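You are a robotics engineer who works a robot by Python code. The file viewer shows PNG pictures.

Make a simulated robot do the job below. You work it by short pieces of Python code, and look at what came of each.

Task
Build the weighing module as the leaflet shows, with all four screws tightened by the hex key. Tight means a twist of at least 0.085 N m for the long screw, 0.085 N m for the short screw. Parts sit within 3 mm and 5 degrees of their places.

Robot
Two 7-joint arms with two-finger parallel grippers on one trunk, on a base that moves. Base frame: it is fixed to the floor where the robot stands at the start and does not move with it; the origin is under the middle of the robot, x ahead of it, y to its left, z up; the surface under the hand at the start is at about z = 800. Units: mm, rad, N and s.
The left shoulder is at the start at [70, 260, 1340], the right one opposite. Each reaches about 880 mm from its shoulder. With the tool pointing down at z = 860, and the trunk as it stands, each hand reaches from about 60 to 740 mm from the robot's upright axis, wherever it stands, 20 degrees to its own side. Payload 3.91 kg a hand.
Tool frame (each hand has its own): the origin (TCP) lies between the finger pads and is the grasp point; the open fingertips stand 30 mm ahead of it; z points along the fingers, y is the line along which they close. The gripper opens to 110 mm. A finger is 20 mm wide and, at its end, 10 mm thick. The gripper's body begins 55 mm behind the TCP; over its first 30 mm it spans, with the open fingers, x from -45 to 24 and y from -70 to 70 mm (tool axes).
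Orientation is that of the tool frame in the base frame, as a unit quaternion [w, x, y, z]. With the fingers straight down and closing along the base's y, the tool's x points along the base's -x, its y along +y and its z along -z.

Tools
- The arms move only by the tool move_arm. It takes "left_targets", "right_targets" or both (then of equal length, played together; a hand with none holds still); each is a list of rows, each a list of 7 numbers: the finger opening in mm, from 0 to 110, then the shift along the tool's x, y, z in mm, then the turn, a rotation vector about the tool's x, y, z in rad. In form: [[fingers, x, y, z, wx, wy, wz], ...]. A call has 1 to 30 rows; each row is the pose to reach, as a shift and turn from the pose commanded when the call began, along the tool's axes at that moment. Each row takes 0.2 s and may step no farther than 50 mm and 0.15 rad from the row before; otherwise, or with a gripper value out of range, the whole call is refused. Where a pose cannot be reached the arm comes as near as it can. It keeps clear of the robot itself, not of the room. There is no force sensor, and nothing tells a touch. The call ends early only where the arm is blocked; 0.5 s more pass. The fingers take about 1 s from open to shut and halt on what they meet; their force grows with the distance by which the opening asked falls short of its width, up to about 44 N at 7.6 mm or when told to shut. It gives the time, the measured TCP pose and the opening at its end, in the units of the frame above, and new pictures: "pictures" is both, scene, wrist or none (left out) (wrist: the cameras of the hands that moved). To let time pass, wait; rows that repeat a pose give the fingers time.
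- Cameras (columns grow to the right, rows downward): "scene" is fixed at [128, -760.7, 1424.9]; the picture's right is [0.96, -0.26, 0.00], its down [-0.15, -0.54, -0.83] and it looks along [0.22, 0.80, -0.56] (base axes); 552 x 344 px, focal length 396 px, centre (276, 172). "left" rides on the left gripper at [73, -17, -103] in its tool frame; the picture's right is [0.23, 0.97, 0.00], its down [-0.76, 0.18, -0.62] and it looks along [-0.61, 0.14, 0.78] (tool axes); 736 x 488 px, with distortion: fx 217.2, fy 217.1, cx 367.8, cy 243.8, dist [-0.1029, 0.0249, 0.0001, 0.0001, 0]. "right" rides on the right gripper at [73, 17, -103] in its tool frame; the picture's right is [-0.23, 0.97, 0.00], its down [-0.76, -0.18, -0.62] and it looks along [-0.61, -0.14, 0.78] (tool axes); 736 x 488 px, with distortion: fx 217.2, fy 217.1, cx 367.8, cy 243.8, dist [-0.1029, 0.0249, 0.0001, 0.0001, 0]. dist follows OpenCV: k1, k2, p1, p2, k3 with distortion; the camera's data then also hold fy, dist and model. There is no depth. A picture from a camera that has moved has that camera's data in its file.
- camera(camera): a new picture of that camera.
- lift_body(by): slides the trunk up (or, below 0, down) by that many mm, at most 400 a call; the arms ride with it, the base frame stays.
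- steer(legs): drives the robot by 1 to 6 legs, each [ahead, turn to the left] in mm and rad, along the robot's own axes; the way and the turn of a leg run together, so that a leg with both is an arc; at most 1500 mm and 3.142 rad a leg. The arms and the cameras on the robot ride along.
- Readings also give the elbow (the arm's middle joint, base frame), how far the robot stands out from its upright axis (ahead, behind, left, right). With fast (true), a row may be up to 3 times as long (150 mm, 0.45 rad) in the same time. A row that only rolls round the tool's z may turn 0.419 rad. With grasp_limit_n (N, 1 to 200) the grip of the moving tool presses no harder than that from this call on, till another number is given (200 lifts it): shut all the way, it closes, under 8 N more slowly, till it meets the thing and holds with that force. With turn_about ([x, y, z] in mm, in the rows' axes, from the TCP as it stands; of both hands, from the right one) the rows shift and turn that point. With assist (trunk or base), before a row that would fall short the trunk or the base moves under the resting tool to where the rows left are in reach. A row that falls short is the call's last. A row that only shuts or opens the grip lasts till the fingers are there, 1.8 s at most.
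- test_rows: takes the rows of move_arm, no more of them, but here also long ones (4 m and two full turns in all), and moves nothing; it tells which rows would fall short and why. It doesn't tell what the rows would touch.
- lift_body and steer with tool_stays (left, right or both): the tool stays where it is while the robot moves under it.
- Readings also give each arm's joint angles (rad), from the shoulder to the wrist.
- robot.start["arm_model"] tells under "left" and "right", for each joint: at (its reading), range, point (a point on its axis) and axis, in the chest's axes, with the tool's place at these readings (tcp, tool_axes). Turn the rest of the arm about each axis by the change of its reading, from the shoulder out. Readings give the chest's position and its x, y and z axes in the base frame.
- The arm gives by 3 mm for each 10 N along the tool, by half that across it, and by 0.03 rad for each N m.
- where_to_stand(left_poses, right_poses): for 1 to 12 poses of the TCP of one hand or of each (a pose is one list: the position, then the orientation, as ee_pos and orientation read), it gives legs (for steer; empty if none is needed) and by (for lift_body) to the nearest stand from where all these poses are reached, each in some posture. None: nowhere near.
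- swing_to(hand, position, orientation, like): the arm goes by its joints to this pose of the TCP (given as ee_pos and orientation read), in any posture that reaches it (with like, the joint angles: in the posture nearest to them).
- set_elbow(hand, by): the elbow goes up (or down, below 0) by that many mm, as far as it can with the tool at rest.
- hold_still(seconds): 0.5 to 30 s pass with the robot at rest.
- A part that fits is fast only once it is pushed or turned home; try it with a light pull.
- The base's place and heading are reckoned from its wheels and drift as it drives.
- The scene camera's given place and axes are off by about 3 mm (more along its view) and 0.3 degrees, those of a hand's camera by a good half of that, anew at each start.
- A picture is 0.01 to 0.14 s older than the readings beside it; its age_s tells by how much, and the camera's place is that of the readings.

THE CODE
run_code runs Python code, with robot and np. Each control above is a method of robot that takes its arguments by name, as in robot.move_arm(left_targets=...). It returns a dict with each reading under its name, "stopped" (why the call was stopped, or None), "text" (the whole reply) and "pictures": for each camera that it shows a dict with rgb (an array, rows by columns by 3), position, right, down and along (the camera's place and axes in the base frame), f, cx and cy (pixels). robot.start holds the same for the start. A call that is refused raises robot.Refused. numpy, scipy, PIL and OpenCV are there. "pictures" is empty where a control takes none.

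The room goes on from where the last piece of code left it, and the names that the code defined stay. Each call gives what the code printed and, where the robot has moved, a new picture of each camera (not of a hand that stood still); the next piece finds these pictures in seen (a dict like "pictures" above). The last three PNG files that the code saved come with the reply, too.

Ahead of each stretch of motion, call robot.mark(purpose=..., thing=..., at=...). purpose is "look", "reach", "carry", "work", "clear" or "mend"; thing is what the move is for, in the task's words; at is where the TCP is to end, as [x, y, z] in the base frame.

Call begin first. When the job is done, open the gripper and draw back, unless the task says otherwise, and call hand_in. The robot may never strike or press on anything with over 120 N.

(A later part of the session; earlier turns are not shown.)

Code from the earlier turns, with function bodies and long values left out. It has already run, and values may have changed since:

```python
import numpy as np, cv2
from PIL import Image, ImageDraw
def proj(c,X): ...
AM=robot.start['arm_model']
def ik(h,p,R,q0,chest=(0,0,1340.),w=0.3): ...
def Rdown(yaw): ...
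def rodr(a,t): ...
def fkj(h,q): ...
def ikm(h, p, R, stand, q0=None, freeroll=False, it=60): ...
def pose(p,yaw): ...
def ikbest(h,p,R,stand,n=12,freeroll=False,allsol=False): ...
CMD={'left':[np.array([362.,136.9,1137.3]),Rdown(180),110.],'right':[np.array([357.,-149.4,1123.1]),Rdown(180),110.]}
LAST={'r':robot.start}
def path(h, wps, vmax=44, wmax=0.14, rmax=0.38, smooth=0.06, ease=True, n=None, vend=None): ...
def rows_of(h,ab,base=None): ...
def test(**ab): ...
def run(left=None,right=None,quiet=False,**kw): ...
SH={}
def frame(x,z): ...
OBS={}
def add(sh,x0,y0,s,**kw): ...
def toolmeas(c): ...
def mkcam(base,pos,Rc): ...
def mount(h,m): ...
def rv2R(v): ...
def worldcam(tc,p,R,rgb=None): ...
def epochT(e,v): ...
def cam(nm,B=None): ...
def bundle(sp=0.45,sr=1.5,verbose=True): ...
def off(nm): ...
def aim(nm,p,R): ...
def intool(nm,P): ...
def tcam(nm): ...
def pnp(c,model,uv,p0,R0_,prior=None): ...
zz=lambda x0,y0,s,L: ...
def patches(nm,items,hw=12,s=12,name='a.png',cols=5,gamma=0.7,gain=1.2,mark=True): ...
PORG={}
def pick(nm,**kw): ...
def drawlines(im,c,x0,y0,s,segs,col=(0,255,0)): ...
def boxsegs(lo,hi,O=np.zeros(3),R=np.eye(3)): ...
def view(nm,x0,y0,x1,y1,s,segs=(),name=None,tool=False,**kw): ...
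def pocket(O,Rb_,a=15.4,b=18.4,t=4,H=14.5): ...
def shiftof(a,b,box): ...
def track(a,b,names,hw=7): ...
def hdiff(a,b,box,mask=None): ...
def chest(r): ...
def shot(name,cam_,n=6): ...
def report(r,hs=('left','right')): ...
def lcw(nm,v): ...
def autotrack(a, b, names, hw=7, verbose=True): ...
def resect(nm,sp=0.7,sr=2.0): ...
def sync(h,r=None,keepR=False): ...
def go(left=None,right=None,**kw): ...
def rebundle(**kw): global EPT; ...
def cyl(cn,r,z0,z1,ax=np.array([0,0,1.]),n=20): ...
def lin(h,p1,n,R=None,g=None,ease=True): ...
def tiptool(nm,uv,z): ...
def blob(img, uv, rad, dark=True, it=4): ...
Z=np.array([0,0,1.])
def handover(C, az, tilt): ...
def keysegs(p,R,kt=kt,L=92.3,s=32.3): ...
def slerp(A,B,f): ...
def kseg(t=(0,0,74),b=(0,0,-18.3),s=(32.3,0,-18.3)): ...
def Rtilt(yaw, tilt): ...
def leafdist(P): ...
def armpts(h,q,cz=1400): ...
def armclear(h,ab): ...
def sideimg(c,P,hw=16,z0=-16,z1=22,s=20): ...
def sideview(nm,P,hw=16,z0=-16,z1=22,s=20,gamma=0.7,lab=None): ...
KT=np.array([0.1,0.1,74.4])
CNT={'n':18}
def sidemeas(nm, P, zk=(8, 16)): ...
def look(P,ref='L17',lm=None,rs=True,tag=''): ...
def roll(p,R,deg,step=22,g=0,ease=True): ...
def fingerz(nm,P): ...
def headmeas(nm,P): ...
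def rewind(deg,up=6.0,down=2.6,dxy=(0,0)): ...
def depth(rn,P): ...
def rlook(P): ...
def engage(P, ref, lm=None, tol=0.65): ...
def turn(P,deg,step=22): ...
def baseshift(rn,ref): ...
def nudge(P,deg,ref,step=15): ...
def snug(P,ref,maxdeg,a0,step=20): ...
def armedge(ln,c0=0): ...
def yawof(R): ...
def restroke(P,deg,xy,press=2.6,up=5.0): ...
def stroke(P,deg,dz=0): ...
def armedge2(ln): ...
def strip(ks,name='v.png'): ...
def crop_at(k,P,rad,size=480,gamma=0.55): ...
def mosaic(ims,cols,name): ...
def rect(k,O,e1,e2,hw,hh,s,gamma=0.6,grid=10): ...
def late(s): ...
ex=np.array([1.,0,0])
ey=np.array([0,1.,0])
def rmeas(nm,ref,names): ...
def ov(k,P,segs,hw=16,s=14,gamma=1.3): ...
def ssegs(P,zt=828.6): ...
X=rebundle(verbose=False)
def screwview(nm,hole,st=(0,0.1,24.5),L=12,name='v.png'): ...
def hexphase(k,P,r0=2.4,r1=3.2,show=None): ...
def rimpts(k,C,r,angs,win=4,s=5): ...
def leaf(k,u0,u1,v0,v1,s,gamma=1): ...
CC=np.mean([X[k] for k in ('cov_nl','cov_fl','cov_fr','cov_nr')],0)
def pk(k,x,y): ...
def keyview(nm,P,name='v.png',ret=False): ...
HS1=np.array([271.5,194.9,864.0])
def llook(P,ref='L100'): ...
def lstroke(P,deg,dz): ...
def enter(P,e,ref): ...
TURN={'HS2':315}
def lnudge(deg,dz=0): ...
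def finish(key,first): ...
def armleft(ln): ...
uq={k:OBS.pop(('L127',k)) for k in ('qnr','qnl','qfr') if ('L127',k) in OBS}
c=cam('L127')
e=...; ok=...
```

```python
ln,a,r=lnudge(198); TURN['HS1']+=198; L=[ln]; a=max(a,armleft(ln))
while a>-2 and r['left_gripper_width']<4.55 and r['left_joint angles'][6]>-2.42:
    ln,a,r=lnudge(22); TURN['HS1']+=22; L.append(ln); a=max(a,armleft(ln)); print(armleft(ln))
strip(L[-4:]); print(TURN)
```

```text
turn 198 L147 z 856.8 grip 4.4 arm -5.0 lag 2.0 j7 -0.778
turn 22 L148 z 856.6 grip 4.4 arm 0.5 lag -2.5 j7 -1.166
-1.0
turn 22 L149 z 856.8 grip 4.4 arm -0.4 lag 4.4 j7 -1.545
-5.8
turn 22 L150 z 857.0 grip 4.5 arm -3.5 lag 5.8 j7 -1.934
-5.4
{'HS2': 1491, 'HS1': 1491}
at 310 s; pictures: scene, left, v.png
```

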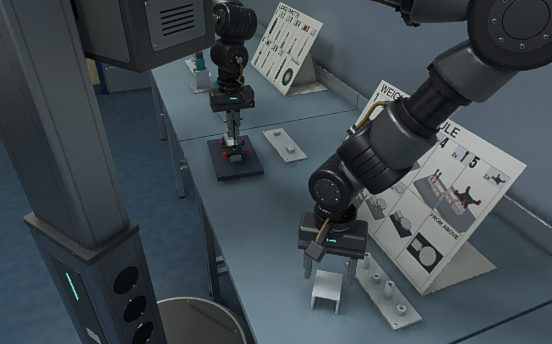

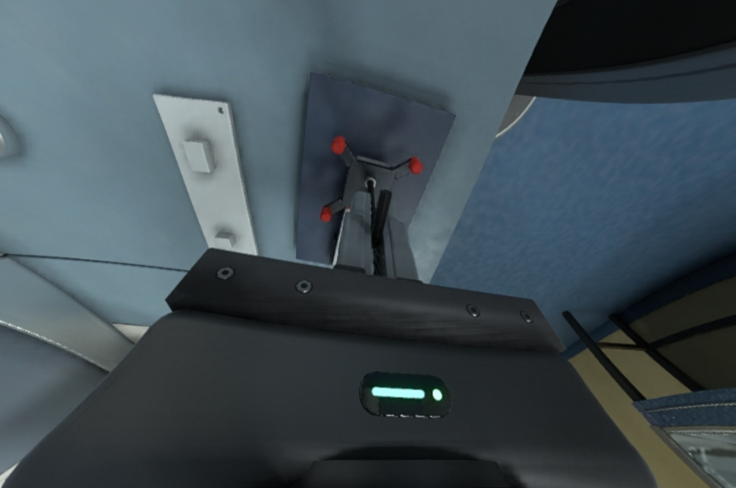

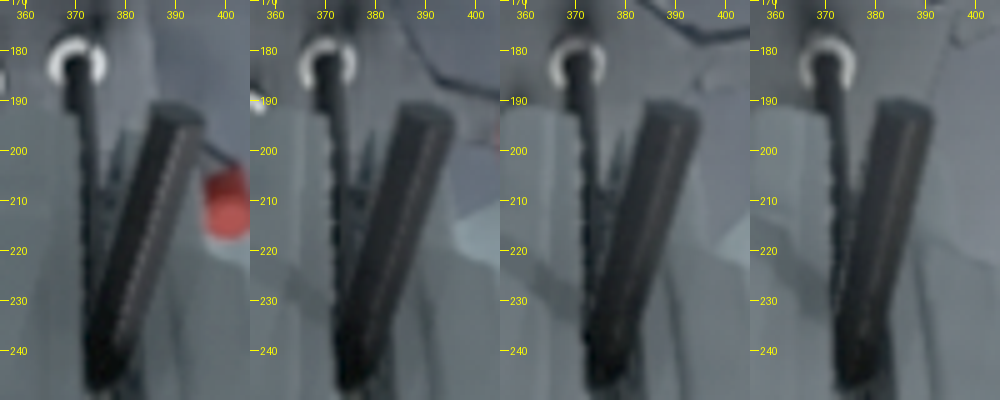

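```python
ln,a,r=lnudge(6); strip(['L148','L150',ln,'L126'])
patches('R66',['cov_nl','cov_fl','cov_fr','cov_nr','rack_nr','rack_nl','rack_fr'],hw=14,s=10,name='a.png')
```

```text
turn 6 L151 z 857.2 grip 4.7 arm -4.4 lag 6.7 j7 -2.028
at 311 s; pictures: scene, left, v.png, a.png
```

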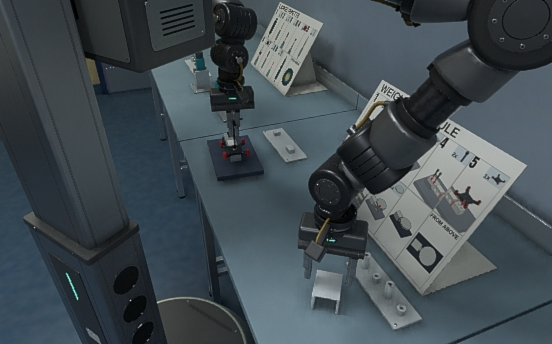

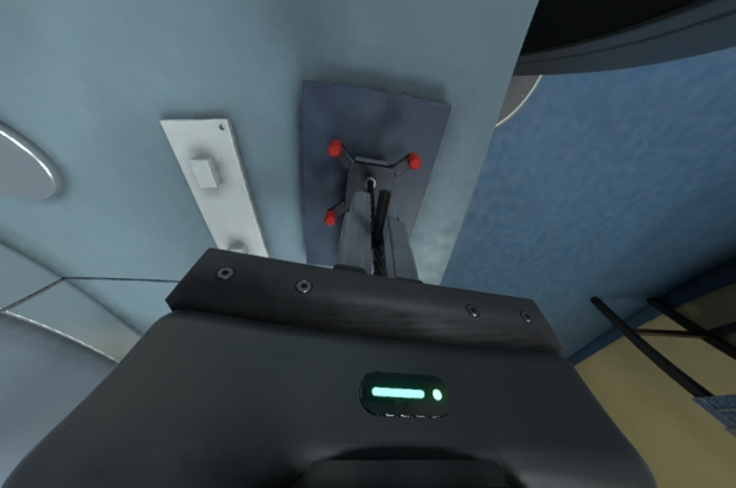

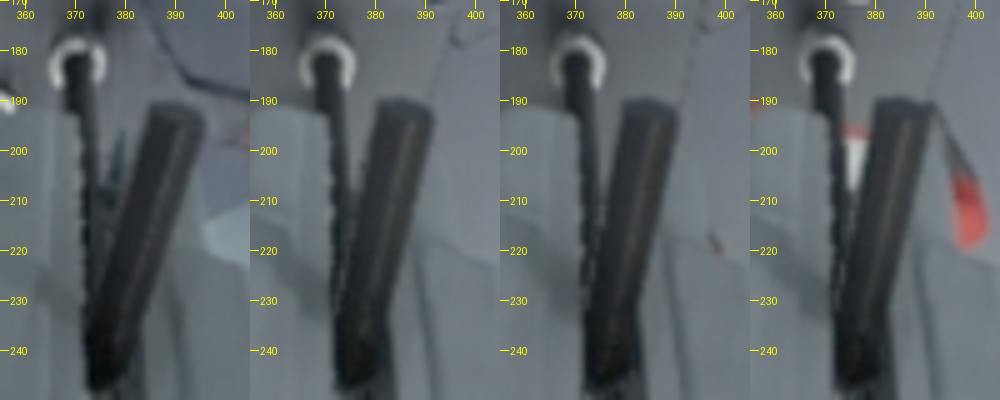

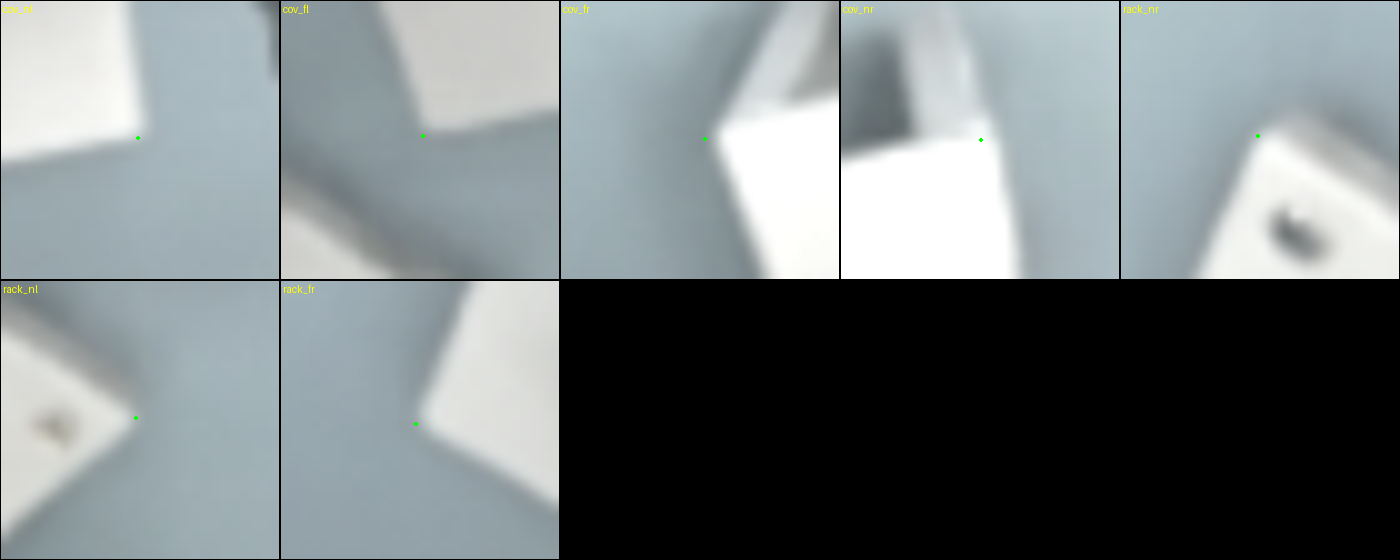

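```python
pick('R66',cov_nl=(147,137),cov_fl=(426,134),cov_fr=(714,127),cov_nr=(996,136),rack_nr=(1262,127),rack_nl=(140,421),rack_fr=(417,421))
resect('R66'); print(intool('R66',CC))
p,R,g=CMD['left']; y0=yawof(R)
robot.mark(purpose="clear",thing="outer short screw, hex key",at=(p+[0,0,25]).round(1).tolist())
rows=roll(p,R,-8); R1=rows[-1][1]
rows+=[[p+[0,0,4],R1,0],[p+[0,0,12],R1,0],[p+[0,0,26],R1,0]]
go(left=rows,quiet=True); shot('L152','left',4)
c=rmeas('R67','R66',['cov_nl','cov_fl','cov_fr','cov_nr','rack_nr','rack_nl','rack_fr']); print(intool('R67',CC))
PC=np.r_[CC[:2],848.0]
robot.mark(purpose="reach",thing="cover",at=PC.round(1).tolist())
pc,Rc_=aim('R67',PC,Rdown(241.4))
al=path('left',[(CMD['left'][0]+[-15,25,40],Rdown(y0+8-8),0),((110,410,1040),Rdown(-145),0)],rmax=0.14)
pr=CMD['right'][0]
ar=[[pr+(pc-pr)*[min(1,f*2.5),min(1,f*2.5),f],Rc_,64-4*f] for f in (0.12,0.35,0.6,0.8,0.93,1.0)]
print(len(al))
r=go(left=al,right=ar)
c=rmeas('R68','R66',['cov_nl','cov_fl','cov_fr','cov_nr','rack_nr','rack_nl','rack_fr']); print(intool('R68',CC),yawof(c['tR']))
```

```text
R66 n 7 rms 0.23 d [ 0.84 -0.04 -0.37 -1.35  0.18  1.82] off [-3.28  0.62  0.7 ] [-3.7  0.8 -2.5]
[-0.87 -0.46 45.11]
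R67 n 7 rms 0.24 d [ 0.33 -0.15 -0.83 -1.66  0.53  1.7 ] off [-3.36  0.34  1.32] [-2.7  1.3 -2.1]
[-1.13 -0.43 45.73]
9
Traceback (most recent call last):
  File "code172", line 16, in <module>
    r=go(left=al,right=ar)
  File "code48", line 11, in go
    if 'every row is in reach' not in t: raise RuntimeError(t)
                                         ^^^^^^^^^^^^^^^^^^^^^
RuntimeError: left hand would fall short: row 8, 9 (row 8: joint 7 at its end (1 is at the shoulder); short by 6.0 mm and 0.017 rad; the last pose is in reach with the trunk moved by -100.0 mm; with assist the robot looks for a place from which the rows are in reach)
at 312 s; pictures: scene, left
```

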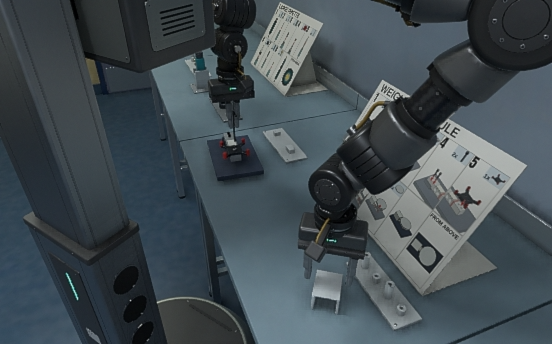

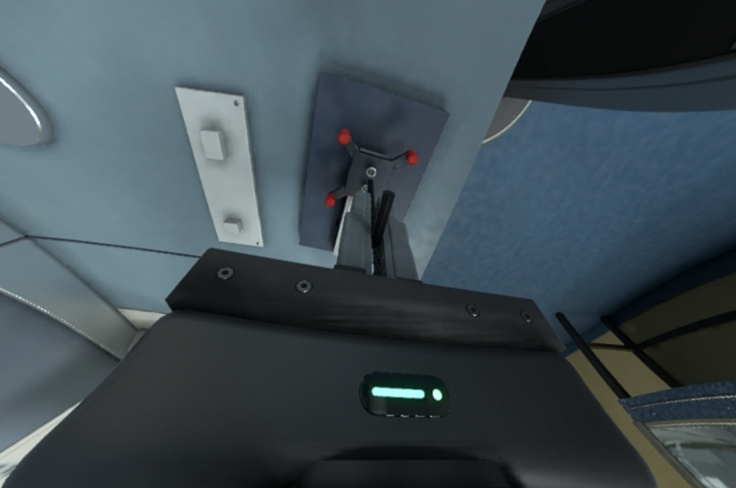

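```python
for k in ['L12','L13','L14','L15','L17','L152']: print(k,SH[k]['cmd'][0].round(1),round(yawof(SH[k]['cmd'][1])),np.round(SH[k]['q'],2),SH[k]['g'])
print(AM['left']['range'],AM['right']['range'])
pR,RR,pLh,RL=handover(np.array([365,161,950.]),-55,45); print(pR,RR,pLh,RL)
mosaic([Image.fromarray(SH[k]['rgb']) for k in ['L13','L15','R34','R35']],2,'r.png')
```

```text
L12 [ 109.8  400.2 1050. ] 57 [ 1.68  0.53 -2.16  2.38 -1.11 -0.3   0.44] 30.0
L13 [ 309.9  240.  1046.2] -145 [ 1.22  0.44 -1.71  1.98 -0.63 -0.18  2.75] 30.0
L14 [ 330.3  205.9 1000.1] -145 [ 1.14  0.32 -1.76  1.84 -0.57 -0.21  2.67] 21.9
L15 [ 330.3  205.9 1000.1] -145 [ 1.14  0.33 -1.76  1.84 -0.57 -0.2   2.67] 4.3
L17 [271.8 309.8 936.8] -170 [ 1.37  0.06 -2.06  1.71 -1.09 -0.26  2.66] 4.3
L152 [271.4 194.7 955.7] -87 [ 1.39 -0.2  -2.05  1.78 -1.16 -0.26 -1.86] 4.6
[[-1.15192, 2.96706], [-0.40143, 2.56563], [-2.56563, 2.56563], [0.03491, 2.51327], [-1.46608, 1.46608], [-2.00713, 2.00713], [-3.00197, 3.00197]] [[-1.15192, 2.96706], [-0.40143, 2.56563], [-2.56563, 2.56563], [0.03491, 2.51327], [-1.46608, 1.46608], [-2.00713, 2.00713], [-3.00197, 3.00197]]
[370.84 152.66 978.57] [[ 0.41 -0.82 -0.41]
 [-0.58 -0.57  0.58]
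 [-0.71 -0.   -0.71]] [ 334.99  203.86 1002.33] [[-0.82 -0.41  0.41]
 [-0.57  0.58 -0.58]
 [-0.   -0.71 -0.71]]
at 312 s; pictures: r.png
```

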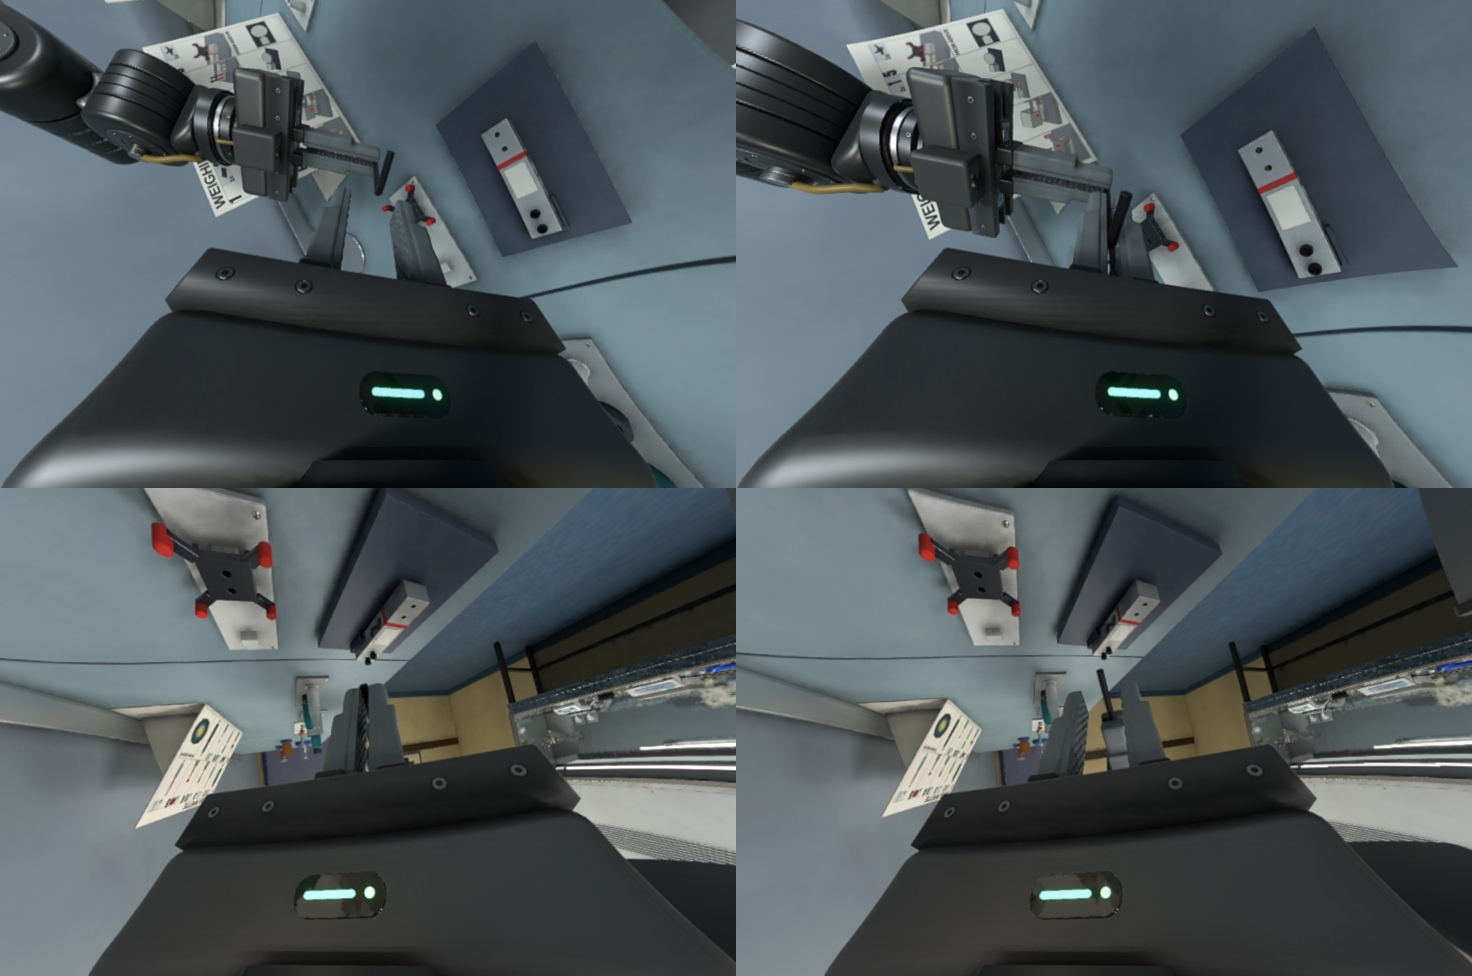

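```python
al=path('left',[(CMD['left'][0]+[-15,25,40],Rdown(-87+25),0),((110,405,1045),Rdown(45),0)],rmax=0.145)
print(len(al))
r=go(left=al,right=ar)
c=rmeas('R68','R66',['cov_nl','cov_fl','cov_fr','cov_nr','rack_nr','rack_nl','rack_fr']); print(intool('R68',CC),yawof(c['tR']))
```

```text
18
left t=316.3 pos [ 110.31  403.56 1045.5 ] dev [ 0.31 -1.44  0.5 ] rot(mrad) [-1.5  3.7  0.2] grip 4.6 q [ 1.59  0.57 -2.04  2.37 -1.22 -0.31  0.23] chest z 1401.2
right t=316.3 pos [ 351.64 -305.75  846.  ] dev [-4.84  1.15 -0.68] rot(mrad) [ 1.1 -1.1 -6.1] grip 60.9 q [ 0.46  1.36 -2.16  2.04  0.15 -0.65  1.25] chest z 1401.2
R68 n 6 rms 0.32 d [ 1.21  0.69 -0.09 -0.76  0.68  1.14] off [-3.31  1.17 -0.27] [-1.   0.5 -5.7]
[ 0.77 -0.35  6.32] -118.80265740244751
at 316 s; pictures: scene, right, left
```

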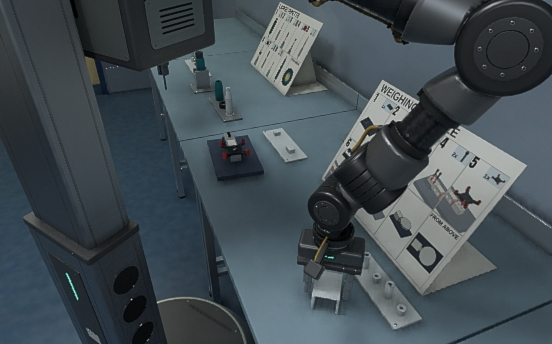

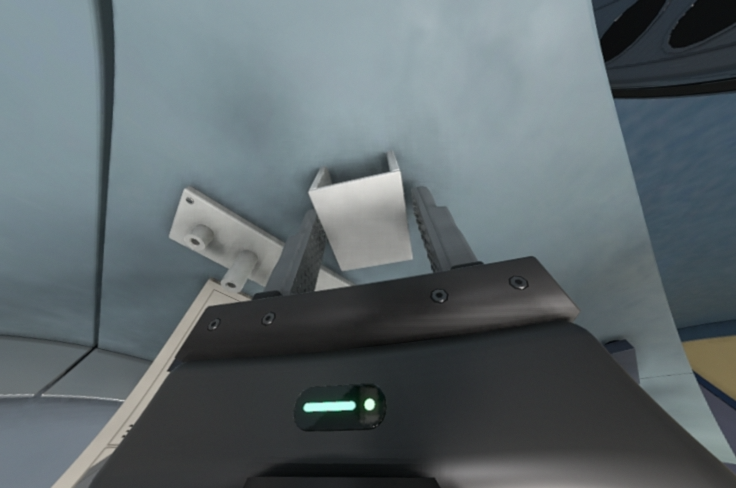

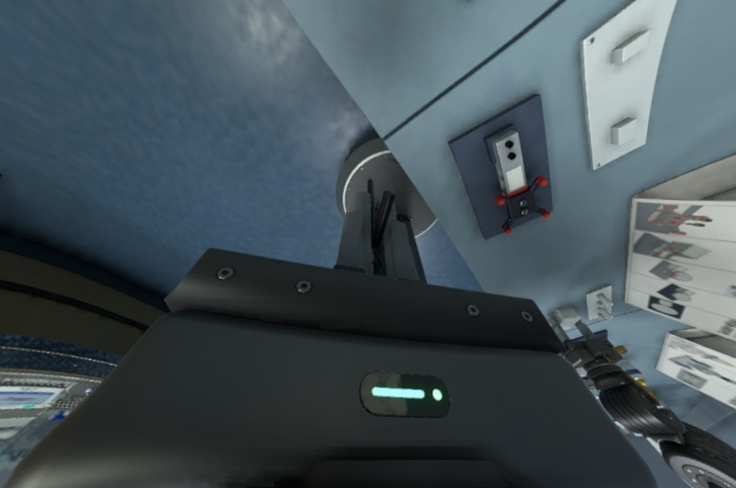

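```python
p,R,g=CMD['right']
r=go(right=[[p,R,0]],grasp_limit_n=20)
c=rmeas('R69','R68',['rack_nr','rack_nl','rack_fr'])
patches('R69',['cov_nl','cov_fl','cov_fr','cov_nr',('b_fr',proj(c,X['cov_fr']-[0,0,40])),('b_nr',proj(c,X['cov_nr']-[0,0,40]))],hw=14,s=10,name='a.png',gamma=1.0,gain=1.0,cols=3)
view('R69',295,135,430,285,6,name='v.png',gamma=1.0)
```

```text
right t=317.4 pos [ 353.04 -306.76  847.1 ] dev [-3.45  0.15  0.42] rot(mrad) [ 0.1  0.6 -6.1] grip 49.5 q [ 0.46  1.36 -2.15  2.04  0.15 -0.65  1.25] chest z 1401.2
R69 n 2 rms 0.24 d [ 0.21  0.51 -0.42  0.42  1.03  0.68] off [-2.85  0.88  0.59] [ 0.7  2.3 -5.4]
at 317 s; pictures: scene, right, a.png, v.png
```

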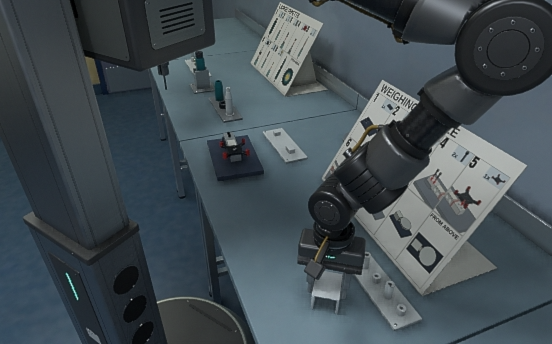

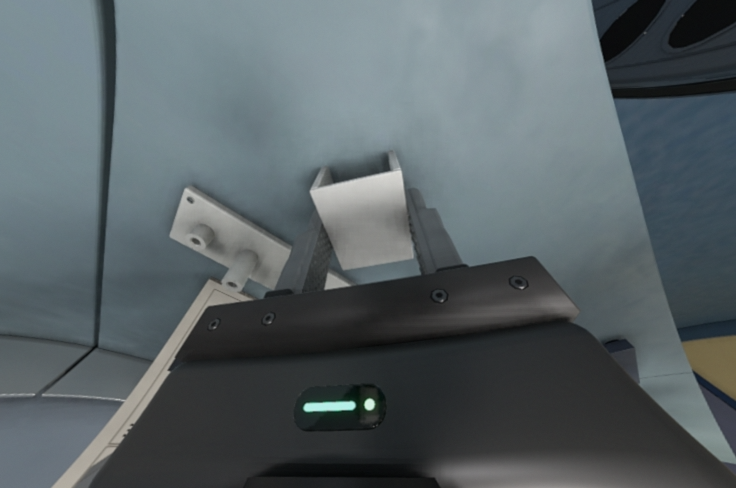

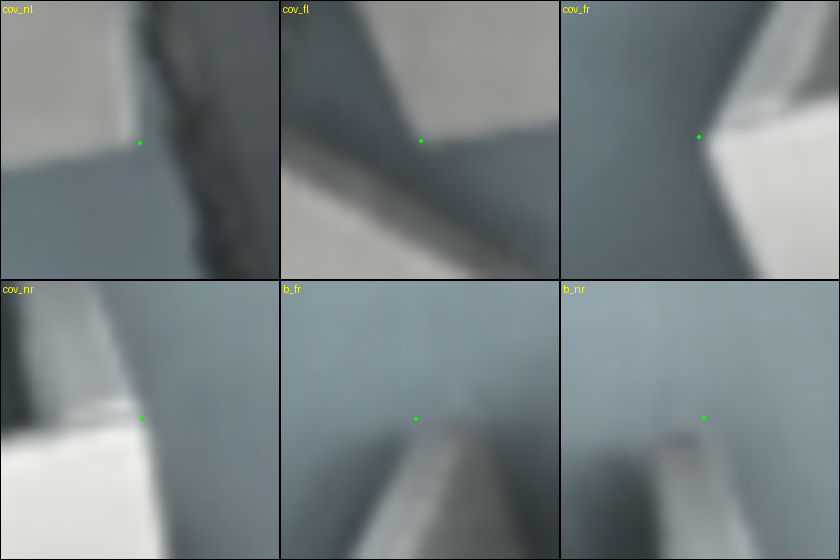

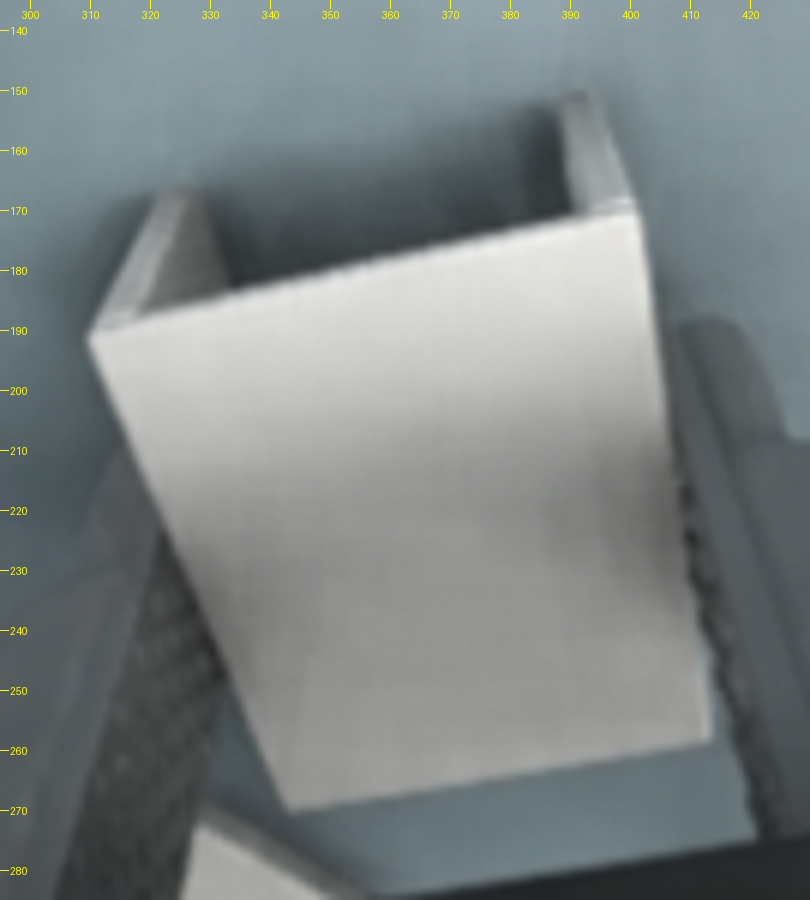

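```python
org,s_=PORG['R69']
uv=[pk('cov_nl',140,146),pk('cov_fl',422,149),pk('cov_fr',704,141),pk('cov_nr',146,420)]
CM=np.array([[-30.85,24.8,0],[-30.85,-24.8,0],[30.85,-24.8,0],[30.85,24.8,0]])
ct,cR,crv,res_,sd=pnp(tcam('R69'),CM,uv,np.array([0,0,7.]),np.eye(3),prior=lambda x:np.r_[x[3]/0.004,x[4]/0.004,(x[2]-7.1)/0.5])
print(ct,crv,res_,sd)
CT=np.array([271.9,299.9,817.7+40.0]); Rct=Rdown(270.15)
Rtool=Rct@cR.T; ptool=CT-Rtool@ct; print(ptool,yawof(Rtool))
robot.mark(purpose="carry",thing="cover",at=ptool.round(1).tolist())
p,R,g=CMD['right']; offB=np.array([-2.2,1.6,0.5]); Rg=Rdown(yawof(Rtool)+0.15); ph=ptool-offB+[0,0,40]
ab=path('right',[(p+[0,0,30],R,0),(p+[25,25,72],Rdown(244),0),((425,-200,930),Rdown(248),0),((440,-60,932),Rdown(254),0),((400,130,932),Rdown(263),0),(ph+[30,-35,28],Rdown(269),0),(ph+[0,0,16],Rg,0),(ph,Rg,0)],vmax=44,rmax=0.14,smooth=0.04)
print(len(ab),armclear('right',ab)); print(np.round([a[0] for a in ab],0)[[0,1,2,3,4,-5,-4,-3,-2,-1]])
r=go(right=ab)
shot('R70','right',4)
patches('R70',['base_fr','base_nr','base_fl','base_nl','plate_nr','plate_fr','plate_nl','qnr','qnl','qfr','qfl','hs1','hs2','pk_onr','pk_fr'],hw=14,s=10,name='a.png')
```

```text
[0.49 0.27 7.14] [ 0. -0. -0.] [[ 0.11  0.13]
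 [ 0.03 -0.19]
 [-0.09 -0.02]
 [-0.02  0.06]] [0.16 0.1  0.26 0.   0.   0.  ]
[272.18 300.39 864.84] -89.91661946964999
19 (120, array([ 1.26, -0.18, -2.03,  1.38, -1.12, -0.22,  2.3 ]), array([ 421.,  150., 1276.]), array([ 287.,  310., 1170.]))
[[ 360. -303.  866.]
 [ 373. -289.  899.]
 [ 391. -261.  919.]
 [ 410. -226.  926.]
 [ 424. -186.  929.]
 [ 340.  214.  932.]
 [ 315.  248.  931.]
 [ 292.  278.  923.]
 [ 279.  293.  911.]
 [ 274.  299.  904.]]
right t=321.9 pos [271.81 298.78 904.2 ] dev [-2.58 -0.01 -0.14] rot(mrad) [ 0.  -5.7 -2.7] grip 49.5 q [ 1.23 -0.17 -1.97  1.38 -1.18 -0.27  2.28] chest z 1398.3
at 322 s; pictures: scene, right, a.png
```

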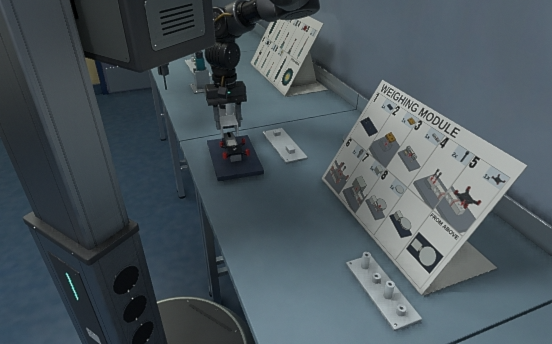

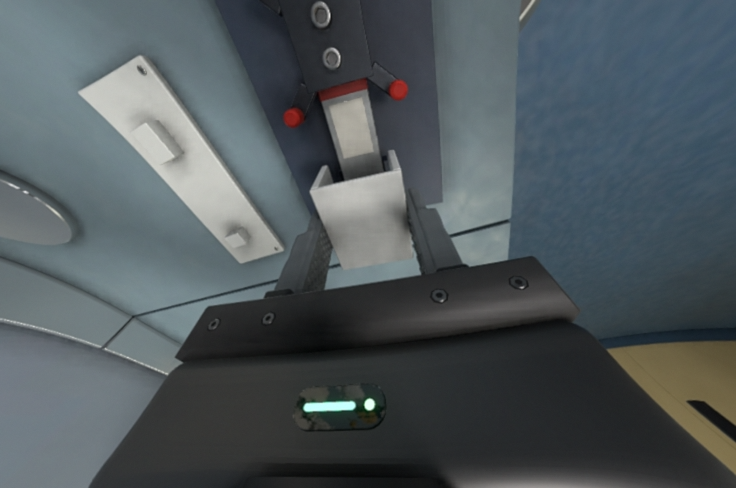

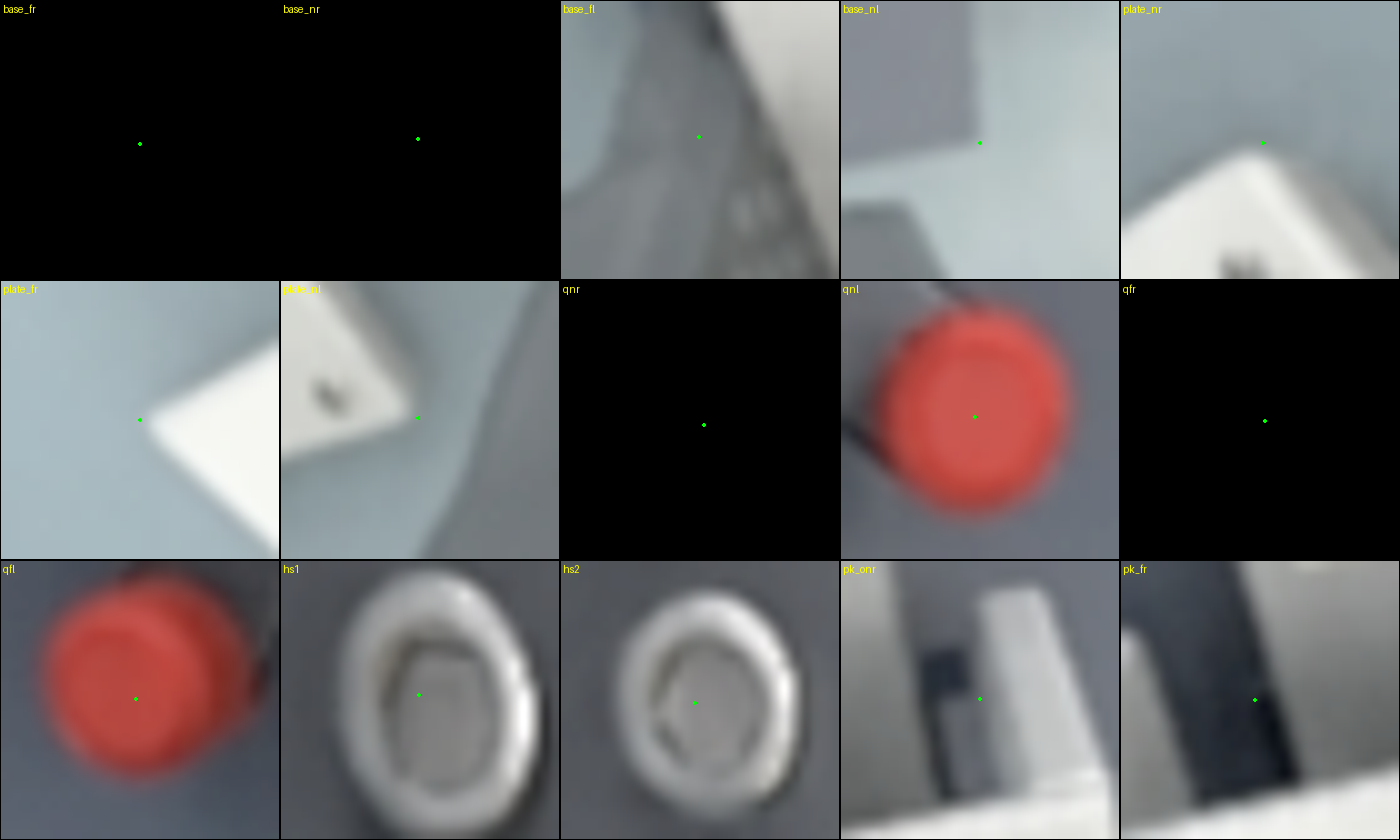

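```python
pick('R70',base_nl=(981,148),plate_nr=(1250,150),plate_fr=(146,423),plate_nl=(416,415),qnl=(975,412))
X['hs2']=np.array([271.5,212.8,860.0]); pick('R70',hs2=(706,702))
resect('R70'); c=cam('R70')
def covpose(c):
    Pw=c['tp']+c['tR']@ct; Rw=c['tR']@cR; B=Pw+Rw@[0,0,40]; print('cover bottom centre',B.round(2),'yaw %.2f'%yawof(Rw),'tilt',(1000*Rw[:2,2]).round(1)); return B
B=covpose(c); print(shiftof('R69','R70',(305,165,405,265)))
im1=rect('R70',np.array([271.8,255,845.9]),ex,ey,32,40,10,gamma=0.8,grid=5)
im2=rect('R70',np.array([271.8,282.7,825]),ex,Z,32,20,12,gamma=0.5,grid=5)
mosaic([im1,im2],2,'v.png')
```

```text
R70 n 6 rms 0.46 d [-0.08  0.3  -0.35 -0.78 -1.72 -1.56] off [-2.36  0.75 -0.06] [-1.3 -7.  -5. ]
cover bottom centre [272.14 299.01 857.14] yaw -89.99 tilt [ 8.6 -0.8]
(array([-0.21,  0.12], dtype=float32), 0.9294585939506139)
at 322 s; pictures: v.png
```

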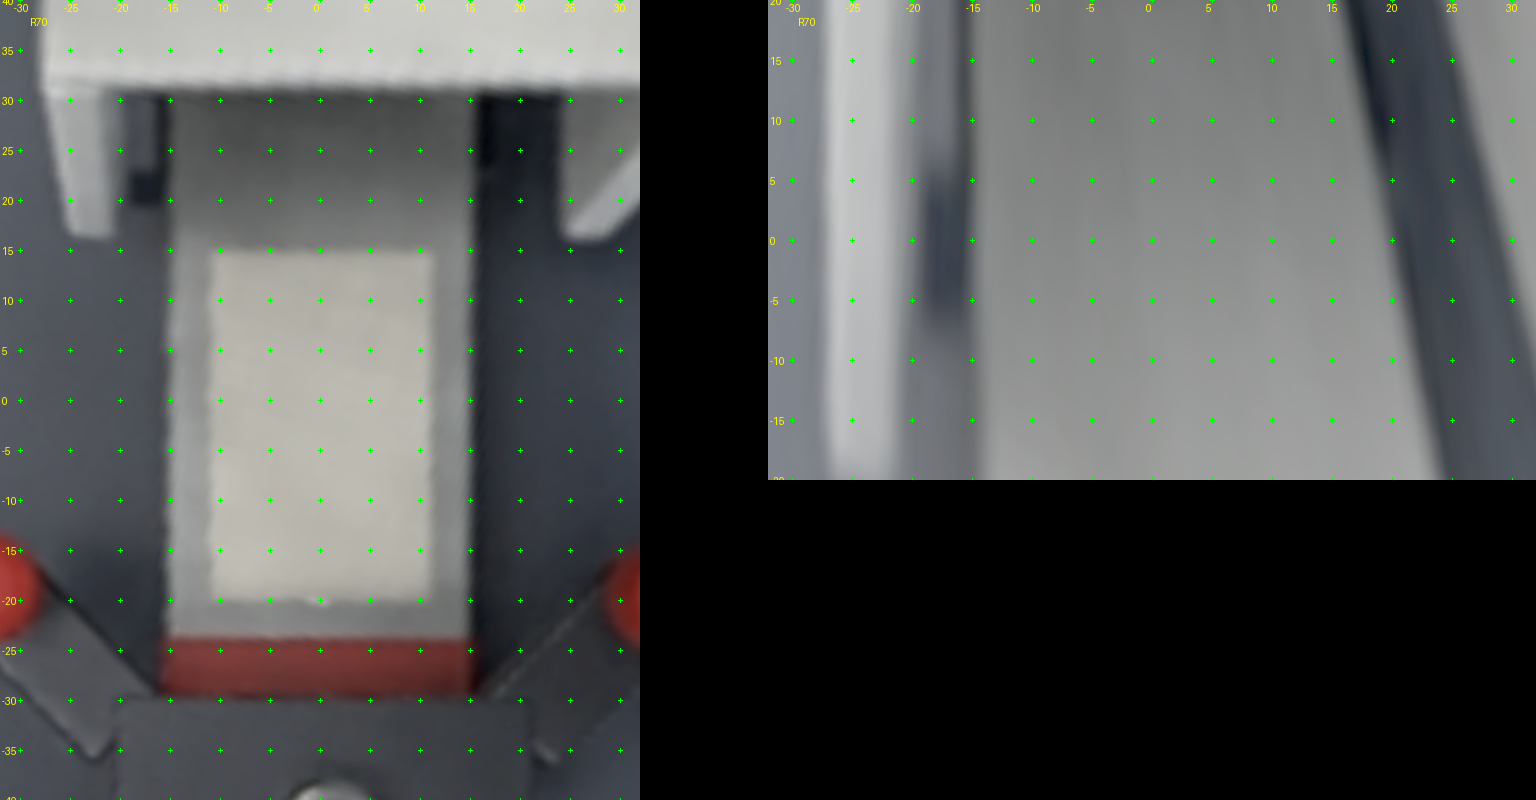

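```python
CT=np.array([271.9,300.2,817.7+40.0])
def covaim(nm,zb,f=1.0):
    Rtool=Rct@cR.T; ptool=np.r_[CT[:2],zb+40]-Rtool@ct
    p,R=aim(nm,ptool,Rtool); p0,R0,_=CMD['right']; p[:2]=p0[:2]+(p[:2]-p0[:2])*f; return p,slerp(R0,R,f)
p1,R1=covaim('R70',835.5,0.8); p0=CMD['right'][0]
r=go(right=[[p0+(p1-p0)*[min(1,2*f),min(1,2*f),f],R1,0] for f in (0.3,0.65,0.9,1.0)])
CL=['base_nl','plate_nr','plate_fr','plate_nl','qnl','hs2']
c=rmeas('R71','R70',CL); B=covpose(c)
rect('R71',np.array([271.8,255,845.9]),ex,ey,32,40,10,gamma=0.8,grid=5).save('v.png')
```

```text
right t=322.9 pos [272.41 299.88 884.3 ] dev [-2.11  0.17  1.61] rot(mrad) [ 0.8 -2.7 -6.1] grip 49.5 q [ 1.2  -0.18 -2.01  1.32 -1.12 -0.26  2.24] chest z 1398.1
R71 n 5 rms 0.58 d [-0.03  0.78 -0.3  -0.4  -2.45 -1.14] off [-1.53  1.18  1.22] [ 0.2 -5.7 -8.5]
cover bottom centre [272.73 300.46 836.78] yaw -90.08 tilt [0.5 1.4]
at 323 s; pictures: scene, right, v.png
```

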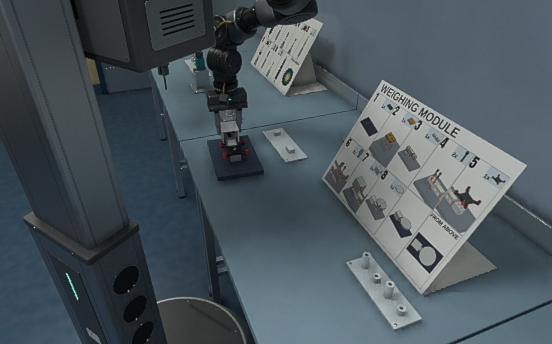

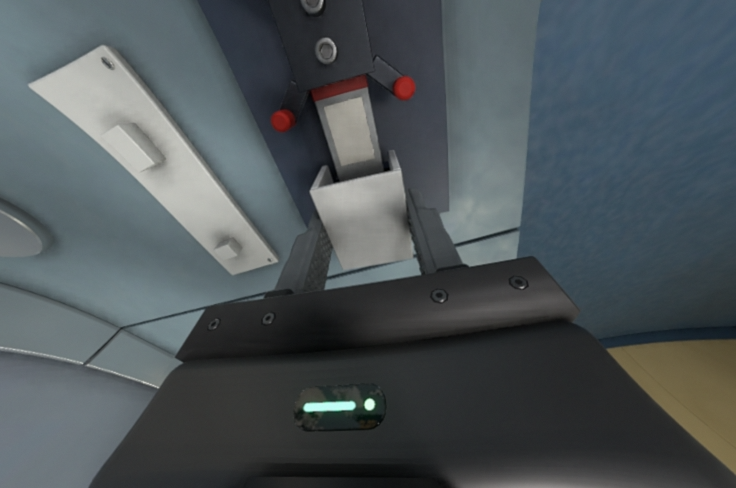

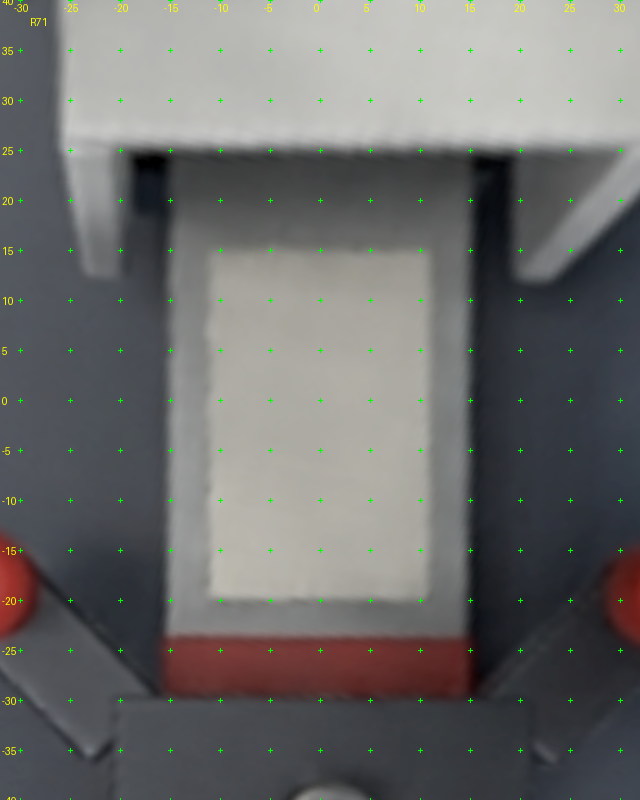

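```python
p,R,g=CMD['right']
r=go(right=[[p+[-0.6,-0.1,-2.0],R,0],[p+[-0.6,-0.1,-5.0],R,0],[p+[-0.6,-0.1,-8.0],R,0]])
c=rmeas('R72','R71',CL); B=covpose(c); print(shiftof('R70','R72',(305,165,405,265)))
if B[2]<830.6:
    p,R,g=CMD['right']; d=np.array([0.5*(CT[0]-B[0]),0.5*(CT[1]-B[1]),817.6-B[2]])
    r=go(right=[[p+d*f,R,0] for f in (0.45,0.8,1.0)])
    c=rmeas('R73','R72',CL); B=covpose(c); print(shiftof('R70','R73',(305,165,405,265)))
```

```text
right t=323.8 pos [270.61 301.79 878.5 ] dev [-3.3   2.18  3.81] rot(mrad) [  2.3 -12.6  -6.1] grip 49.4 q [ 1.19 -0.19 -2.02  1.29 -1.12 -0.27  2.23] chest z 1397.8
R72 n 4 rms 0.41 d [-0.22 -0.5  -0.31 -0.33 -0.03 -2.22] off [-2.93  1.53  3.84] [  1.8 -12.   -9.2]
cover bottom centre [271.02 300.79 831.39] yaw -90.11 tilt [6.8 2.9]
(array([-0.1 ,  0.36], dtype=float32), 0.9637701552952616)
at 324 s; pictures: scene, right
```

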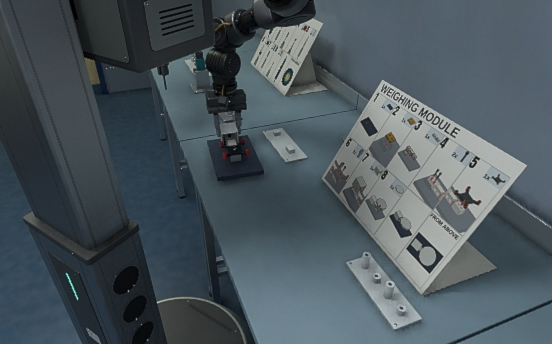

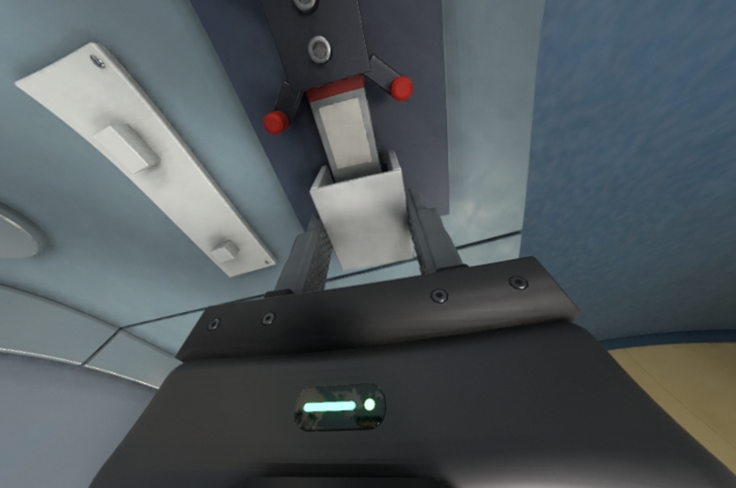

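```python
p,R,g=CMD['right']
r=go(right=[[p+[0.4,0,2.4],R,0],[p+[0.7,0,2.4],R,0],[p+[0.7,0,0],R,0]])
c=rmeas('R73','R71',CL); B=covpose(c); print(shiftof('R70','R73',(305,165,405,265)))
rect('R73',np.array([271.8,255,845.9]),ex,ey,32,40,10,gamma=0.8,grid=5).save('v.png')
```

```text
right t=324.8 pos [270.81 302.09 878.2 ] dev [-3.8   2.47  3.51] rot(mrad) [-0.6 -6.9 -6.1] grip 49.4 q [ 1.19 -0.19 -2.01  1.29 -1.12 -0.26  2.22] chest z 1398.4
R73 n 4 rms 0.38 d [ 0.02 -0.04 -0.13 -0.48 -0.39 -2.27] off [-3.43  1.79  3.51] [-0.5 -7.9 -9.1]
cover bottom centre [271.03 300.94 831.06] yaw -90.11 tilt [2.6 0.7]
(array([-0.17,  0.45], dtype=float32), 0.9634510847752022)
at 325 s; pictures: scene, v.png
```

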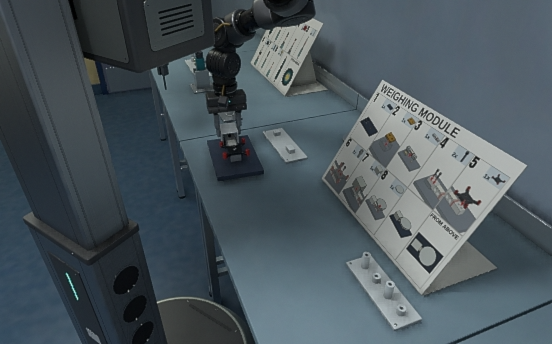

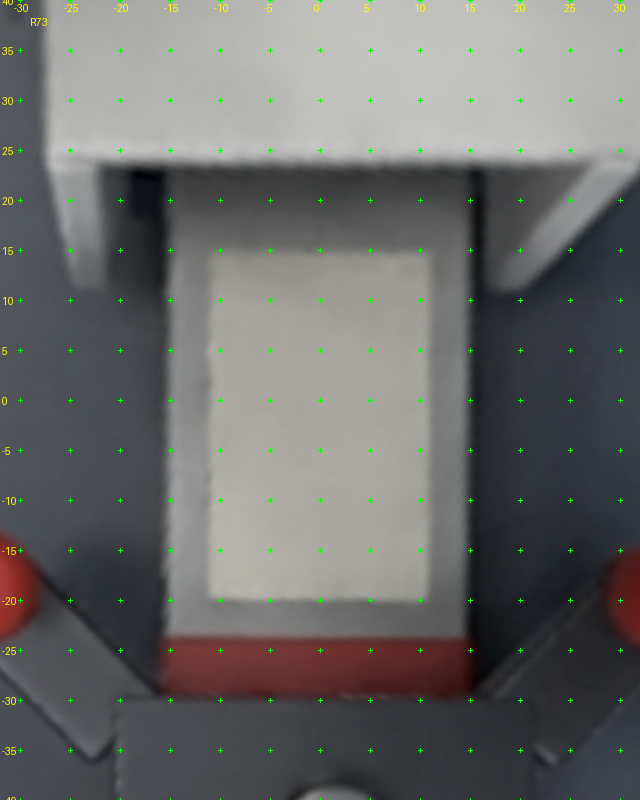

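```python
p,R,g=CMD['right']
r=go(right=[[p+[0,0,4.2],R,0]])
c=rmeas('R74','R71',CL); B=covpose(c)
```

```text
right t=325.4 pos [272.51 301.28 878.  ] dev [-2.1   1.67 -0.89] rot(mrad) [-0.6  1.6 -6.1] grip 49.4 q [ 1.19 -0.18 -2.01  1.29 -1.11 -0.26  2.21] chest z 1397.3
R74 n 4 rms 0.52 d [-0.58 -0.5  -0.35 -0.32  0.38 -1.17] off [-1.97  1.55 -1.41] [-0.8  2.2 -6.4]
cover bottom centre [272.01 300.69 830.35] yaw -89.96 tilt [-7.5  0.3]
at 325 s; pictures: scene
```

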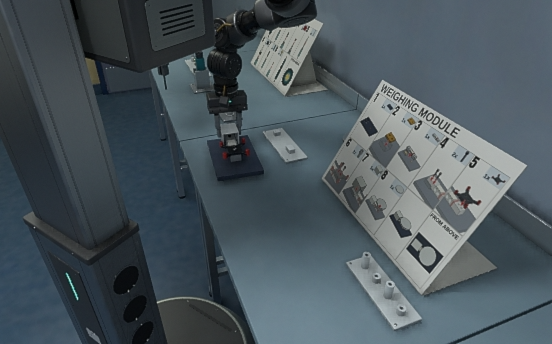

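```python
p,R,g=CMD['right']; d=np.array([0.1,-0.3,-6.0])
r=go(right=[[p+d*f,R,0] for f in (0.45,1.0)],quiet=True)
c=rmeas('R75','R71',CL); B=covpose(c)
if B[2]<828.5:
    p,R,g=CMD['right']; d=np.array([0.0,0.5*(CT[1]-B[1]),817.0-B[2]])
    r=go(right=[[p+d*f,R,0] for f in (0.55,0.85,1.0)])
    c=rmeas('R76','R75',CL); B=covpose(c); print(shiftof('R70','R76',(305,165,405,265)))
```

```text
R75 n 4 rms 0.45 d [-0.55 -0.38 -0.17 -0.65 -0.21 -1.55] off [-1.99  1.81 -0.9 ] [-0.4  1.7 -6.9]
cover bottom centre [272.11 300.67 824.86] yaw -89.99 tilt [-7.   0.7]
right t=327.0 pos [273.21 299.98 865.5 ] dev [-1.51  0.9   0.46] rot(mrad) [-2.   0.2 -6.1] grip 49.4 q [ 1.16 -0.18 -2.02  1.25 -1.09 -0.26  2.18] chest z 1397.8
R76 n 4 rms 0.45 d [-0.41  0.27 -0.17  0.26  0.14 -1.26] off [-2.06  1.78  0.23] [-1.7  1.5 -6.9]
cover bottom centre [272.05 300.34 818.13] yaw -89.99 tilt [-6.7 -0.6]
(array([-0.  ,  0.94], dtype=float32), 0.9136499492014473)
at 327 s; pictures: scene, right
```

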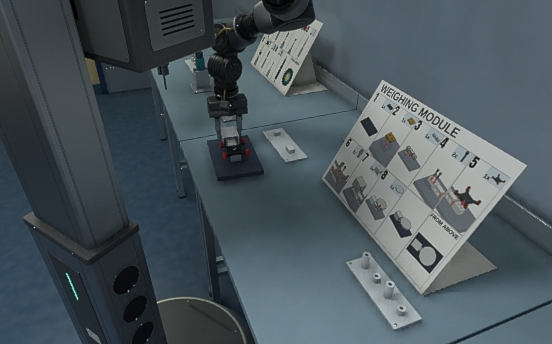

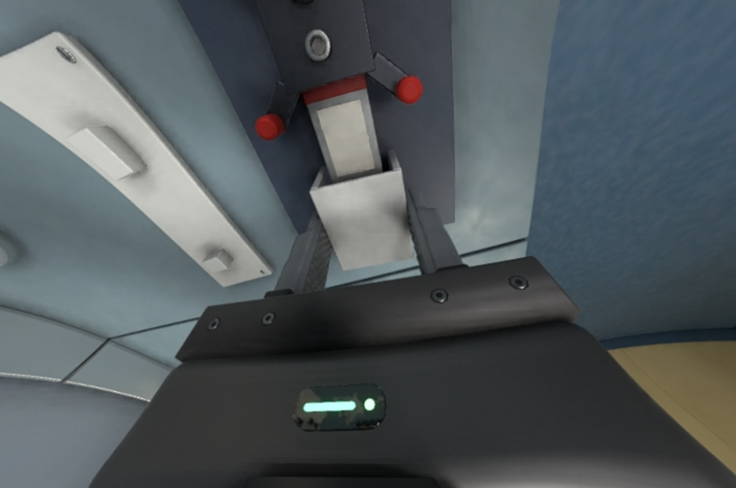

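```python
robot.mark(purpose="work",thing="cover",at=[272.2,300.4,864.5])
p,R,g=CMD['right']
r=go(right=[[p+[0,-0.2,-1.5],R,0],[p+[0,-0.2,-3.0],R,0]])
c=rmeas('R77','R76',CL); B=covpose(c); print(shiftof('R76','R77',(305,165,405,265)))
X['c1']=np.array([272-24.8,300.5+30.85,857.8]);X['c2']=np.array([272+24.8,300.5+30.85,857.8]);X['c3']=np.array([272+24.8,300.5-30.85,857.8]);X['c4']=np.array([272-24.8,300.5-30.85,857.8])
patches('R77',['c1','c2','c3','c4'],hw=14,s=10,name='a.png',gamma=1.0,gain=1.0,cols=4)
```

```text
right t=327.4 pos [272.21 299.28 864.9 ] dev [-2.51  0.41  2.86] rot(mrad) [ 0.8  0.2 -6.1] grip 49.4 q [ 1.16 -0.18 -2.02  1.25 -1.09 -0.26  2.18] chest z 1397.9
R77 n 4 rms 0.43 d [ 0.08  0.55 -0.77  0.28 -0.05 -1.38] off [-2.34  1.1   2.62] [ 1.   1.7 -7. ]
cover bottom centre [271.76 299.59 817.52] yaw -89.99 tilt [-7.   2.2]
(array([-0.03,  0.08], dtype=float32), 0.996538885736216)
at 327 s; pictures: scene, a.png
```

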